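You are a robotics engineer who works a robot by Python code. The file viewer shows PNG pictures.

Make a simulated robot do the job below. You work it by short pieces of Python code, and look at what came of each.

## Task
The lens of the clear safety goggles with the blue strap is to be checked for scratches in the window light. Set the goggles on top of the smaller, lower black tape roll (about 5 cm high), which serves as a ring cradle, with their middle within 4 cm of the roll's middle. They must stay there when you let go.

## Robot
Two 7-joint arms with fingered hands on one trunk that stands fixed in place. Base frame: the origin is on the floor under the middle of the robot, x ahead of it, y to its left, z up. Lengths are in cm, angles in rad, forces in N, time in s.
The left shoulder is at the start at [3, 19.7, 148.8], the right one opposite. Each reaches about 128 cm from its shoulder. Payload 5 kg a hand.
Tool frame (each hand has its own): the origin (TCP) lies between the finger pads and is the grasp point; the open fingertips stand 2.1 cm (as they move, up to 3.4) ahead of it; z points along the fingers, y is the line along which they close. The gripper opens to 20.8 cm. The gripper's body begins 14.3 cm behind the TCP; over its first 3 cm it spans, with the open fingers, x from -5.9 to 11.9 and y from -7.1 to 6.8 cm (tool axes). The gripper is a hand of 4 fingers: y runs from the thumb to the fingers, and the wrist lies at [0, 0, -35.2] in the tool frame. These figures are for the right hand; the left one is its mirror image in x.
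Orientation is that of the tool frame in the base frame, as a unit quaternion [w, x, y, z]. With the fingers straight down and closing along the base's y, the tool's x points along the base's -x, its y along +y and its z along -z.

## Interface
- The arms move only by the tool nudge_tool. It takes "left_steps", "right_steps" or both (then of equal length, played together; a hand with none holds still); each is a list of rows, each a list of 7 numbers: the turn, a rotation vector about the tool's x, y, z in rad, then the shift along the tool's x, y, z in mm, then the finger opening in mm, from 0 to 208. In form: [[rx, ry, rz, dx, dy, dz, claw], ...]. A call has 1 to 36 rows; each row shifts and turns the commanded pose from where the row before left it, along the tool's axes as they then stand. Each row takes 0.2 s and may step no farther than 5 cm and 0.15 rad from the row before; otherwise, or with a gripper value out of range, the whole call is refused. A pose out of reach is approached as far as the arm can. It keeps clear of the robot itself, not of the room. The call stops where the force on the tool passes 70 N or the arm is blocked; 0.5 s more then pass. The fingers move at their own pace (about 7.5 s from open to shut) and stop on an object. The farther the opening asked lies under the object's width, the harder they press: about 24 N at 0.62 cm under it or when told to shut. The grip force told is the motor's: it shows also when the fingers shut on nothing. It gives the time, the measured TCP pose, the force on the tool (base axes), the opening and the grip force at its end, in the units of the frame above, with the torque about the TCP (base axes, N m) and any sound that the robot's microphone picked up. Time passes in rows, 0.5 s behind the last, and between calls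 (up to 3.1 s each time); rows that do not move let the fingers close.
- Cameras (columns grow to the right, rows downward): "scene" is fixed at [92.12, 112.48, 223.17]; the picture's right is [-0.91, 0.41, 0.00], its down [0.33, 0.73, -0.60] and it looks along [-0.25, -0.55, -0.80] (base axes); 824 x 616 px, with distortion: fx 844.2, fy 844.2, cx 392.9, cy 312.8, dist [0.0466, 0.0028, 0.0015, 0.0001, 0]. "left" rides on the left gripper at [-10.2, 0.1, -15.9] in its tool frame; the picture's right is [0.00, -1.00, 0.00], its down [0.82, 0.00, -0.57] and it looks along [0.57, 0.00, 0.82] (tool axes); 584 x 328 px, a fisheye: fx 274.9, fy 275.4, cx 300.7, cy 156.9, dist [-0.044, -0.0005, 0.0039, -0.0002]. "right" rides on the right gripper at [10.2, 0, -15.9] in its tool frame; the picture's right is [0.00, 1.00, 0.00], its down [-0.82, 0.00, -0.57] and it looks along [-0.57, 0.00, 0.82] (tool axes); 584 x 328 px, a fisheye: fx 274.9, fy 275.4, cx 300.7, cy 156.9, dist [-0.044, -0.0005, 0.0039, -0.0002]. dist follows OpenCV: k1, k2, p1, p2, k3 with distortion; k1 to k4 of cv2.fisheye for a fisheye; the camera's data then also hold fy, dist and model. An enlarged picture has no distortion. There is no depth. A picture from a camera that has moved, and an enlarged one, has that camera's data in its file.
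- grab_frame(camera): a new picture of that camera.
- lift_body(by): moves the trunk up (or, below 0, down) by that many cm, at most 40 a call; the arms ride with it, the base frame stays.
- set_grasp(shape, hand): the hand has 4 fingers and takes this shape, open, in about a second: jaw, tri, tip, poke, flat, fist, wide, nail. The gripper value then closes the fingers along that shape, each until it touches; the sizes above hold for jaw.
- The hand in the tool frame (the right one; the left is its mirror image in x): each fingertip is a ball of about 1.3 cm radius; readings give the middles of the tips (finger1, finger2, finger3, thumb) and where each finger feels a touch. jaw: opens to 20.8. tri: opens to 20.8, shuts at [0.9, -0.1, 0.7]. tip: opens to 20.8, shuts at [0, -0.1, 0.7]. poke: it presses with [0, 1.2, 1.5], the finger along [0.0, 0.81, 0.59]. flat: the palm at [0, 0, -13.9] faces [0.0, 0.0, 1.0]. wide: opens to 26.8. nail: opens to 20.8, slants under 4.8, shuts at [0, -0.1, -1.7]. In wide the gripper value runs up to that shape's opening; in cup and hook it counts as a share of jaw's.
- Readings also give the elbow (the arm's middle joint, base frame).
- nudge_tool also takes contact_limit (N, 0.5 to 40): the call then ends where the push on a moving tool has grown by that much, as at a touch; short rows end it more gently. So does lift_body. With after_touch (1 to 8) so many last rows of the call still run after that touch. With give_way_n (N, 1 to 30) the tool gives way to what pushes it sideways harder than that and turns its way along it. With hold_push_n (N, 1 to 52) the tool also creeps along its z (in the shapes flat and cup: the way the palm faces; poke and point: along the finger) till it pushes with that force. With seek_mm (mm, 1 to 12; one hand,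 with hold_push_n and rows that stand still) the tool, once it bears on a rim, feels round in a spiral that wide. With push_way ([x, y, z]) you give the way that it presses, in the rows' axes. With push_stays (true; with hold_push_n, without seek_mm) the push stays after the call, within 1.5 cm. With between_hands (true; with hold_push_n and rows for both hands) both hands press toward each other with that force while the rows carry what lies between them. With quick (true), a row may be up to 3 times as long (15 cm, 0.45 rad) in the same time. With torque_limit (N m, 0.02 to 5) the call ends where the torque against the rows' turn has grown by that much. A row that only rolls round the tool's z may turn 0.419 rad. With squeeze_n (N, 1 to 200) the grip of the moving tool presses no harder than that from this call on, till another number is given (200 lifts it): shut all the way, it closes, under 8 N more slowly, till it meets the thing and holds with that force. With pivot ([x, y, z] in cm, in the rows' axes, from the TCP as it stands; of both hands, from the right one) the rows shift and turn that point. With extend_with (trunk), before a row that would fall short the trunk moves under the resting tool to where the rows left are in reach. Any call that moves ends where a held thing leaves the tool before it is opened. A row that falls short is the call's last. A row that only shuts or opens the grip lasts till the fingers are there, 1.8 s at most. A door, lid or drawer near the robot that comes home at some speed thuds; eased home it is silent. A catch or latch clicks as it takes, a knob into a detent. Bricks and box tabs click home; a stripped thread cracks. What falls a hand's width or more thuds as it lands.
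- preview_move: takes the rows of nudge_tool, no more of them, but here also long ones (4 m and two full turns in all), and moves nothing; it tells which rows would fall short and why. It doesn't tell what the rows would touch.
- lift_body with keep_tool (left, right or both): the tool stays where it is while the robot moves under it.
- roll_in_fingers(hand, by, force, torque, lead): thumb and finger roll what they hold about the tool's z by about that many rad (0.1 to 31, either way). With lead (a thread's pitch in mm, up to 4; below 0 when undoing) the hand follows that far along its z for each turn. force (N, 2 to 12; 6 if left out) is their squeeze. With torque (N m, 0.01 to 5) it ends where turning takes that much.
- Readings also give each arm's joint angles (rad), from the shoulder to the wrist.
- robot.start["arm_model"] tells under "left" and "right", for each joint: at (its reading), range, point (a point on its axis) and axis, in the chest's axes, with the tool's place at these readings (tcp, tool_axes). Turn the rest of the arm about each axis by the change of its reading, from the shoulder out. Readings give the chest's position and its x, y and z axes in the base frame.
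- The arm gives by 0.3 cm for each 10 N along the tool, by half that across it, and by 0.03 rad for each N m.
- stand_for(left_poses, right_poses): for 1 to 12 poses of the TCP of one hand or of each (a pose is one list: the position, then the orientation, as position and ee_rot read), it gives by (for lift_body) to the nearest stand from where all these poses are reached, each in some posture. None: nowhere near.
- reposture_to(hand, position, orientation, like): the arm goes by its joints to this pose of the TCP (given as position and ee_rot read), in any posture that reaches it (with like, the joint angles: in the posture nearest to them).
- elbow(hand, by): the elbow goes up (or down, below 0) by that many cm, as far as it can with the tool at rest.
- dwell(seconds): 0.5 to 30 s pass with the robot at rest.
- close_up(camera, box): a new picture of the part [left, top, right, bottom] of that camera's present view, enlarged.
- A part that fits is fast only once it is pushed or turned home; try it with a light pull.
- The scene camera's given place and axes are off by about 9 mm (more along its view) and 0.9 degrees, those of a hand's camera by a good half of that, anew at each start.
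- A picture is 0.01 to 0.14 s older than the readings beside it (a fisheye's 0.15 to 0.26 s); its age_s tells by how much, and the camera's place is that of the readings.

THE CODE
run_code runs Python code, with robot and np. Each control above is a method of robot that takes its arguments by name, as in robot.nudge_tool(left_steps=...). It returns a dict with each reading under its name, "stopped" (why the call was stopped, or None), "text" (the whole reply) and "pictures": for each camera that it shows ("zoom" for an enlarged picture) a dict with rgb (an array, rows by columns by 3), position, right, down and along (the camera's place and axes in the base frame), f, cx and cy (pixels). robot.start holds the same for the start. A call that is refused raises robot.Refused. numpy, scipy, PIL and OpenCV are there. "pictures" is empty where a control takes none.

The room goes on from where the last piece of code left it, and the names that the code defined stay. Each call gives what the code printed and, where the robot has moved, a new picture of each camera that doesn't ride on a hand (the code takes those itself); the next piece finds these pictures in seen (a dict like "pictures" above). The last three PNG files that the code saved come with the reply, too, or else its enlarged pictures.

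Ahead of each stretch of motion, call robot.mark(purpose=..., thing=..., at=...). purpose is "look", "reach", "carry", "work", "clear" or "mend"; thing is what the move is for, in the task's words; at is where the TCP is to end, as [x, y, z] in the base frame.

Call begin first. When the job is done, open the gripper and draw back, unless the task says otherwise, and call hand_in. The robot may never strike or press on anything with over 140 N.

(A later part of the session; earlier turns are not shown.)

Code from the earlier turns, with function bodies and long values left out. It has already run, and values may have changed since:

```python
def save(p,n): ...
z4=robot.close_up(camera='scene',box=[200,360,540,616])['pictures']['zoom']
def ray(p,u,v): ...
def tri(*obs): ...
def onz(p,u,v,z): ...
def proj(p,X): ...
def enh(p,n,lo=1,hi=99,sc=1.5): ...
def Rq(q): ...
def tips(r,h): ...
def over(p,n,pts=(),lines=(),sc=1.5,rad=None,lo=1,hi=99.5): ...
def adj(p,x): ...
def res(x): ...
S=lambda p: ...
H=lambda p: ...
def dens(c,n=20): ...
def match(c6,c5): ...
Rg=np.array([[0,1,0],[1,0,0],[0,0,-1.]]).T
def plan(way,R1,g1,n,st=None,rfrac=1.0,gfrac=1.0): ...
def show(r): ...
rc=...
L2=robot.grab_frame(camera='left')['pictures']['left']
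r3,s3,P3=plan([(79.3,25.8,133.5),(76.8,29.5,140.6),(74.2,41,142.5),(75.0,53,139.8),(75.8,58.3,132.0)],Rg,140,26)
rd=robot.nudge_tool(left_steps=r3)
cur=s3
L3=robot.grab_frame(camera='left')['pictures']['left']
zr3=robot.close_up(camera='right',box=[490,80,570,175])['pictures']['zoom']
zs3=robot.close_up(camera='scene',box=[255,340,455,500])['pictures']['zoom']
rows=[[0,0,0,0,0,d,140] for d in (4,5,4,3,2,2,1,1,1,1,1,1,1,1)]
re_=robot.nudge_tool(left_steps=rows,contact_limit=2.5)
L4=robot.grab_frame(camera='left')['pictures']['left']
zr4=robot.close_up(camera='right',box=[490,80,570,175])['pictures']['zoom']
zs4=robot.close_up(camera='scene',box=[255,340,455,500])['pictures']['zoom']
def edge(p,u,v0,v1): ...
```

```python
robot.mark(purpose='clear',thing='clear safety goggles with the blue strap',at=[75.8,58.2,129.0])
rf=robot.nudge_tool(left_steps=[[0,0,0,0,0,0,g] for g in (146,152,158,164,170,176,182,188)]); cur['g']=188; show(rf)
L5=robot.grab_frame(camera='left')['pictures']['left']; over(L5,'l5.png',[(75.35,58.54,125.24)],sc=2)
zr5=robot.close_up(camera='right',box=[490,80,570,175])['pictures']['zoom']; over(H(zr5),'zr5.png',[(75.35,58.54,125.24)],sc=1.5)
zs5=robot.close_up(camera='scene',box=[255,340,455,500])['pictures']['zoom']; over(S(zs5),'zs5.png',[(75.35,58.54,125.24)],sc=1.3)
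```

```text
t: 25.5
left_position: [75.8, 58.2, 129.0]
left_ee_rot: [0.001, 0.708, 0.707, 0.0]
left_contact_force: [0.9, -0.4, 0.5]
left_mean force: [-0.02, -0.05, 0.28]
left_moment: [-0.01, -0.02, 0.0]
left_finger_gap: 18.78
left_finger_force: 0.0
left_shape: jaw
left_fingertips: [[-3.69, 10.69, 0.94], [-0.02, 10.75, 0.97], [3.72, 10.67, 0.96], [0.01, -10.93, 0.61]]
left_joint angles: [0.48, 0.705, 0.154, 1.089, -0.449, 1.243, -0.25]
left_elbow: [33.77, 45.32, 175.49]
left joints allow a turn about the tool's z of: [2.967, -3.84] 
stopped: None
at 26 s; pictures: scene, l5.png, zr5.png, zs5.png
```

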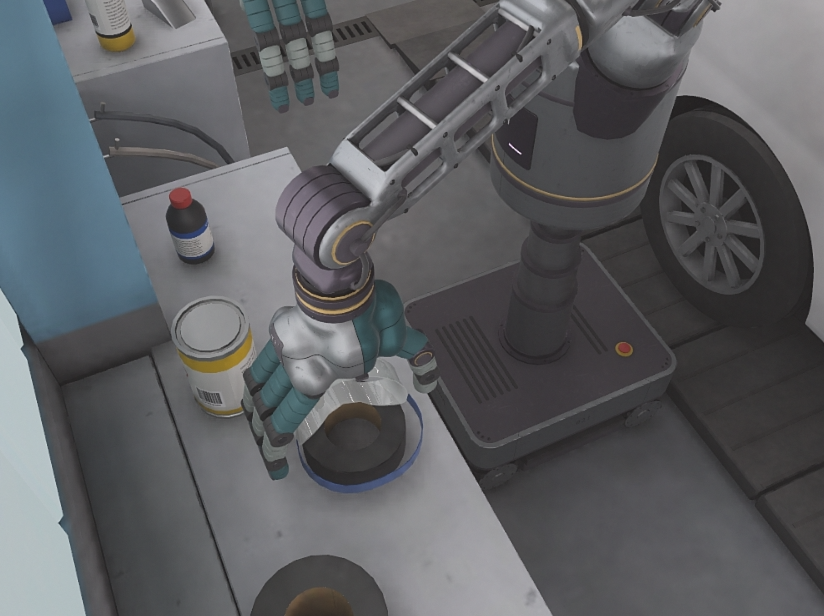

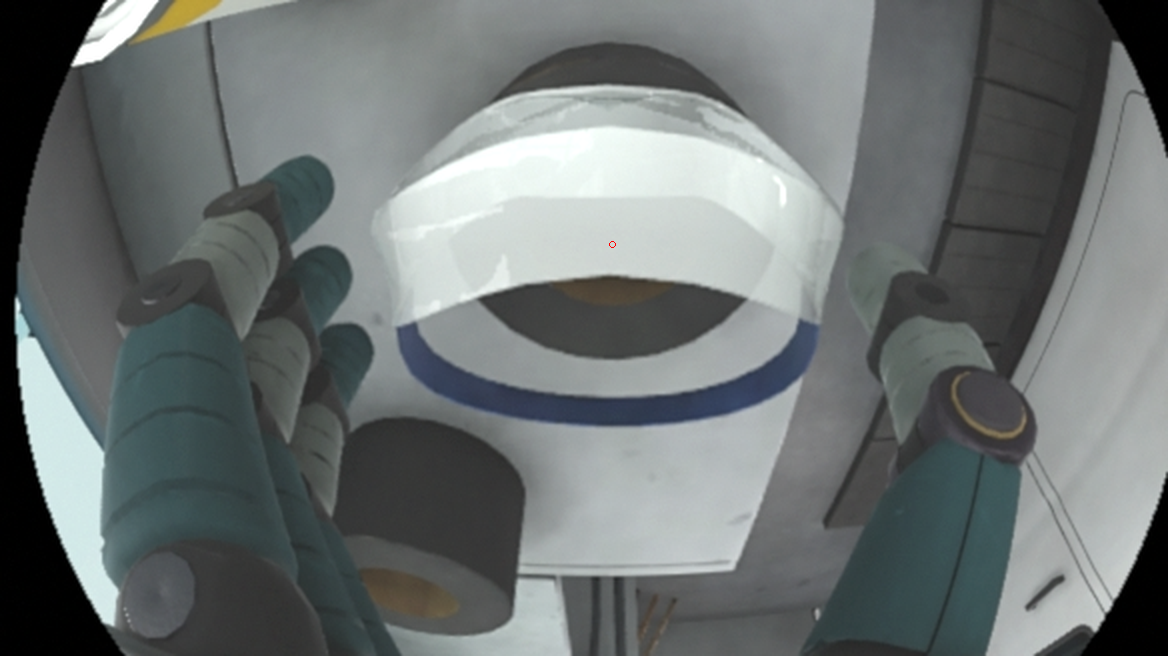

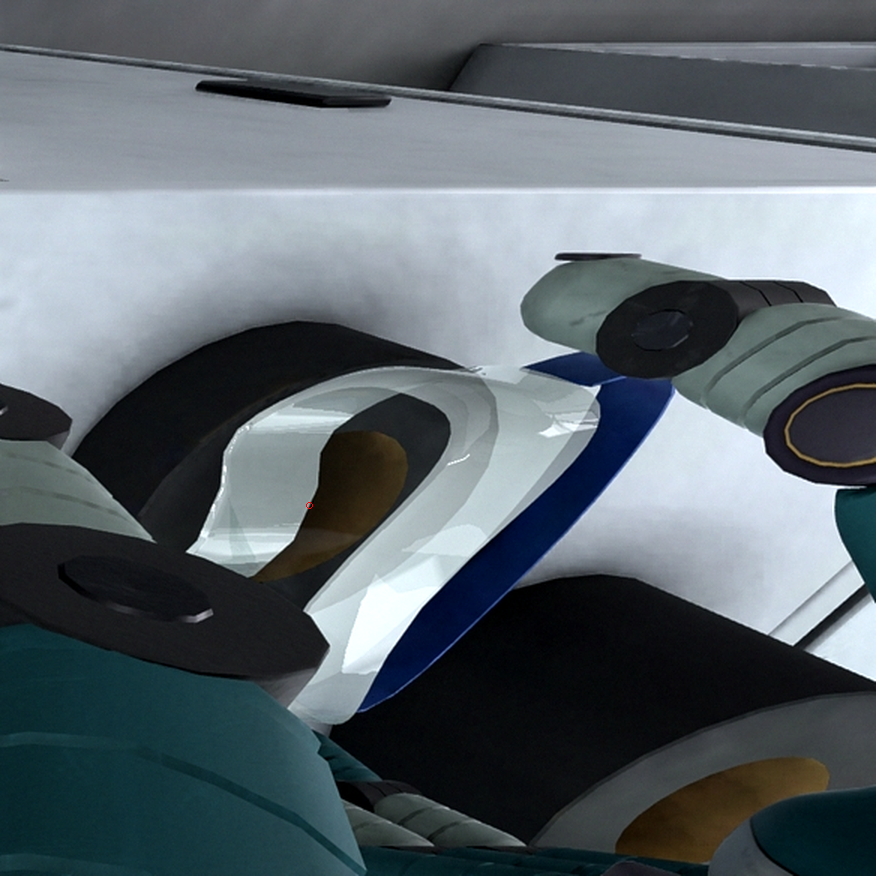

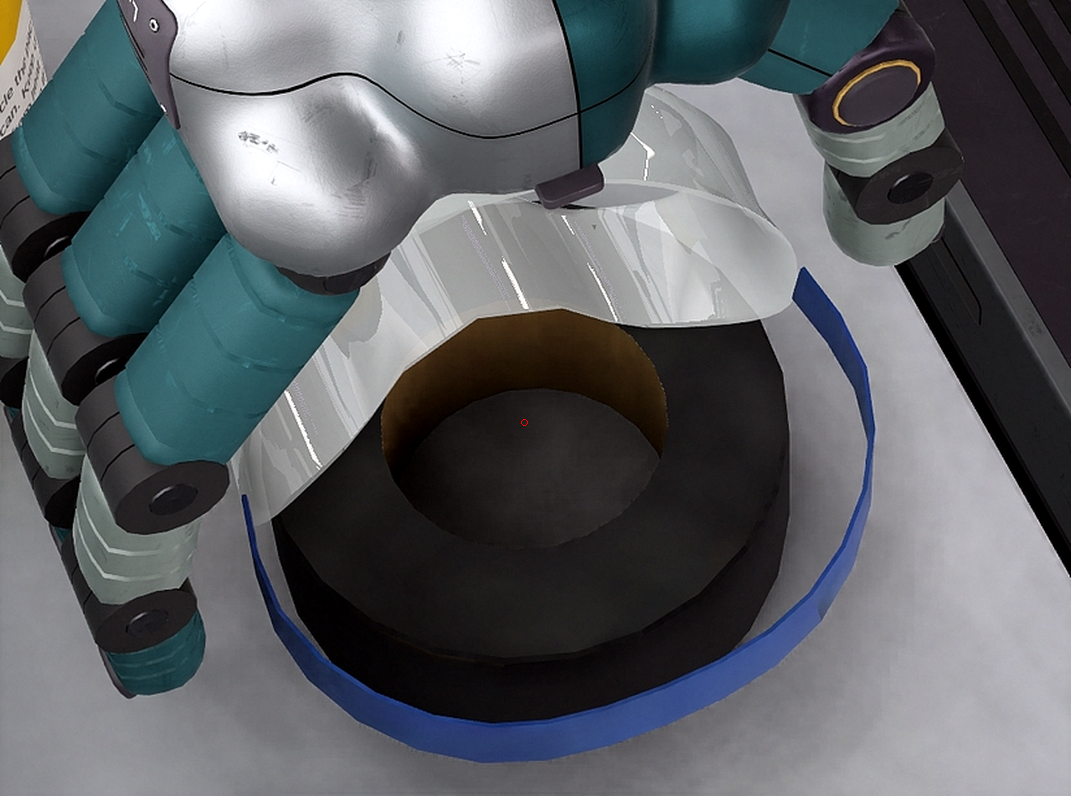

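```python
cur['p']=np.array(rf['left_position'],float)
r4,s4,P4=plan([(75.7,58.2,138),(72,58.4,145),(62,59,149)],Rg,208,14,gfrac=0.5)
robot.mark(purpose='clear',thing='clear safety goggles with the blue strap',at=[62,59,149])
rg=robot.nudge_tool(left_steps=r4); cur=s4; show(rg)
zr6=robot.close_up(camera='right',box=[490,80,570,175])['pictures']['zoom']; over(H(zr6),'zr6.png',[(75.35,58.54,125.24)],sc=1.5)
zs6=robot.close_up(camera='scene',box=[255,340,455,500])['pictures']['zoom']; over(S(zs6),'zs6.png',[(75.35,58.54,125.24)],sc=1.3)
a=tri((S(zs6),804/1.3,268/1.3),(H(zr6),590/1.5,386/1.5)); b=onz(S(zs6),244/1.3,495/1.3,a[0][2]); m=(a[0]+b)/2+[0,0.2,0]
print(a,b,'middle',m,'offset',np.linalg.norm(m[:2]-[75.35,58.54]))
```

```text
t: 28.6
left_position: [61.95, 59.24, 149.11]
left_ee_rot: [0.004, 0.708, 0.707, 0.003]
left_contact_force: [0.2, -0.3, 1.0]
left_moment: [-0.05, -0.01, 0.0]
left_finger_gap: 20.61
left_finger_force: 0.1
left_shape: jaw
left_fingertips: [[-3.7, 11.72, 0.76], [-0.01, 11.65, 0.88], [3.68, 11.62, 0.84], [-0.08, -11.84, 0.54]]
left_joint angles: [0.524, 0.312, 0.173, 1.29, -0.382, 1.414, -0.328]
left_elbow: [19.45, 42.79, 187.13]
left joints allow a turn about the tool's z of: [2.793, -3.491] 
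stopped: None
(array([ 67.99,  59.78, 129.7 ]), [0.14, 0.14]) [ 83.23  59.98 129.7 ] middle [ 75.61  60.08 129.7 ] offset 1.561793840428371
at 29 s; pictures: scene, zr6.png, zs6.png
```

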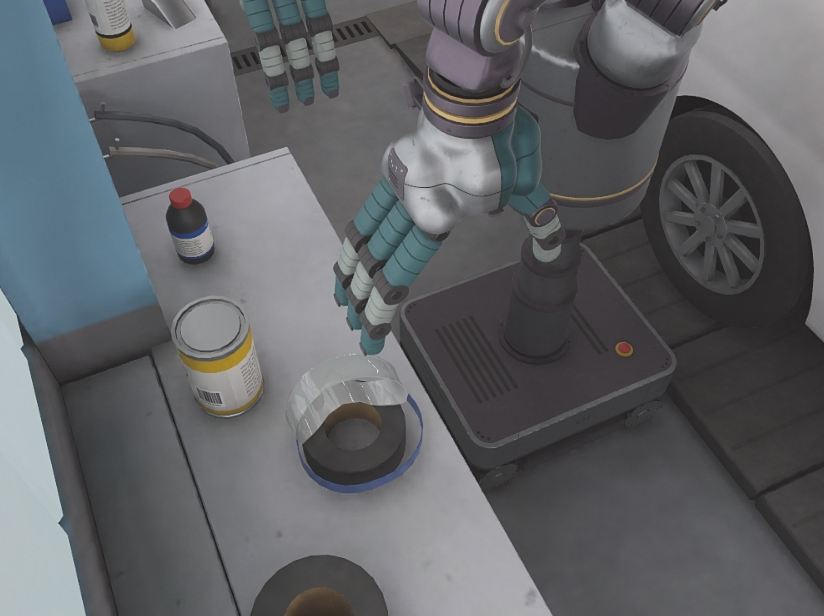

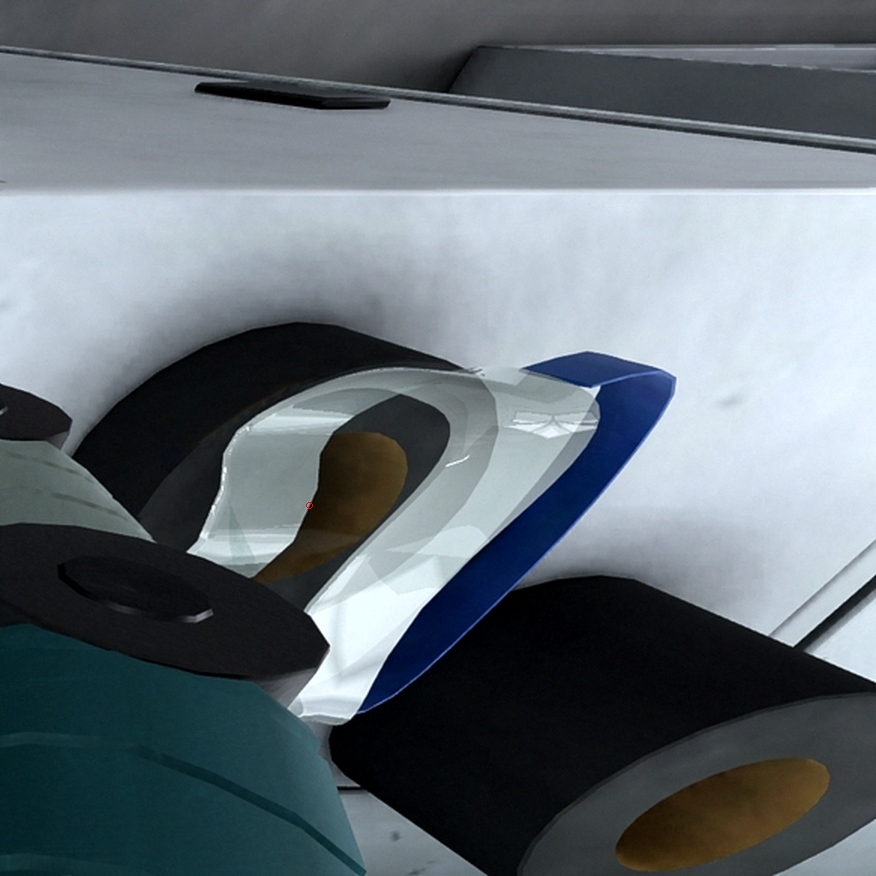

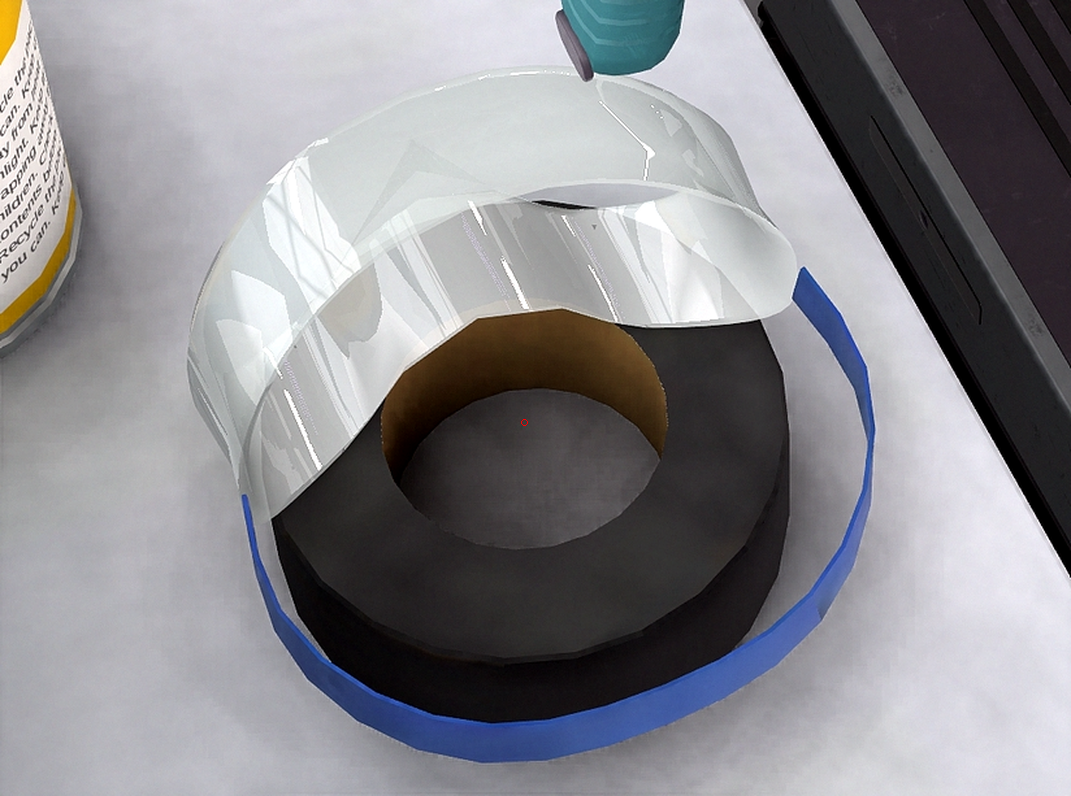

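Request:
hand_in()

```text
Handed in.
```

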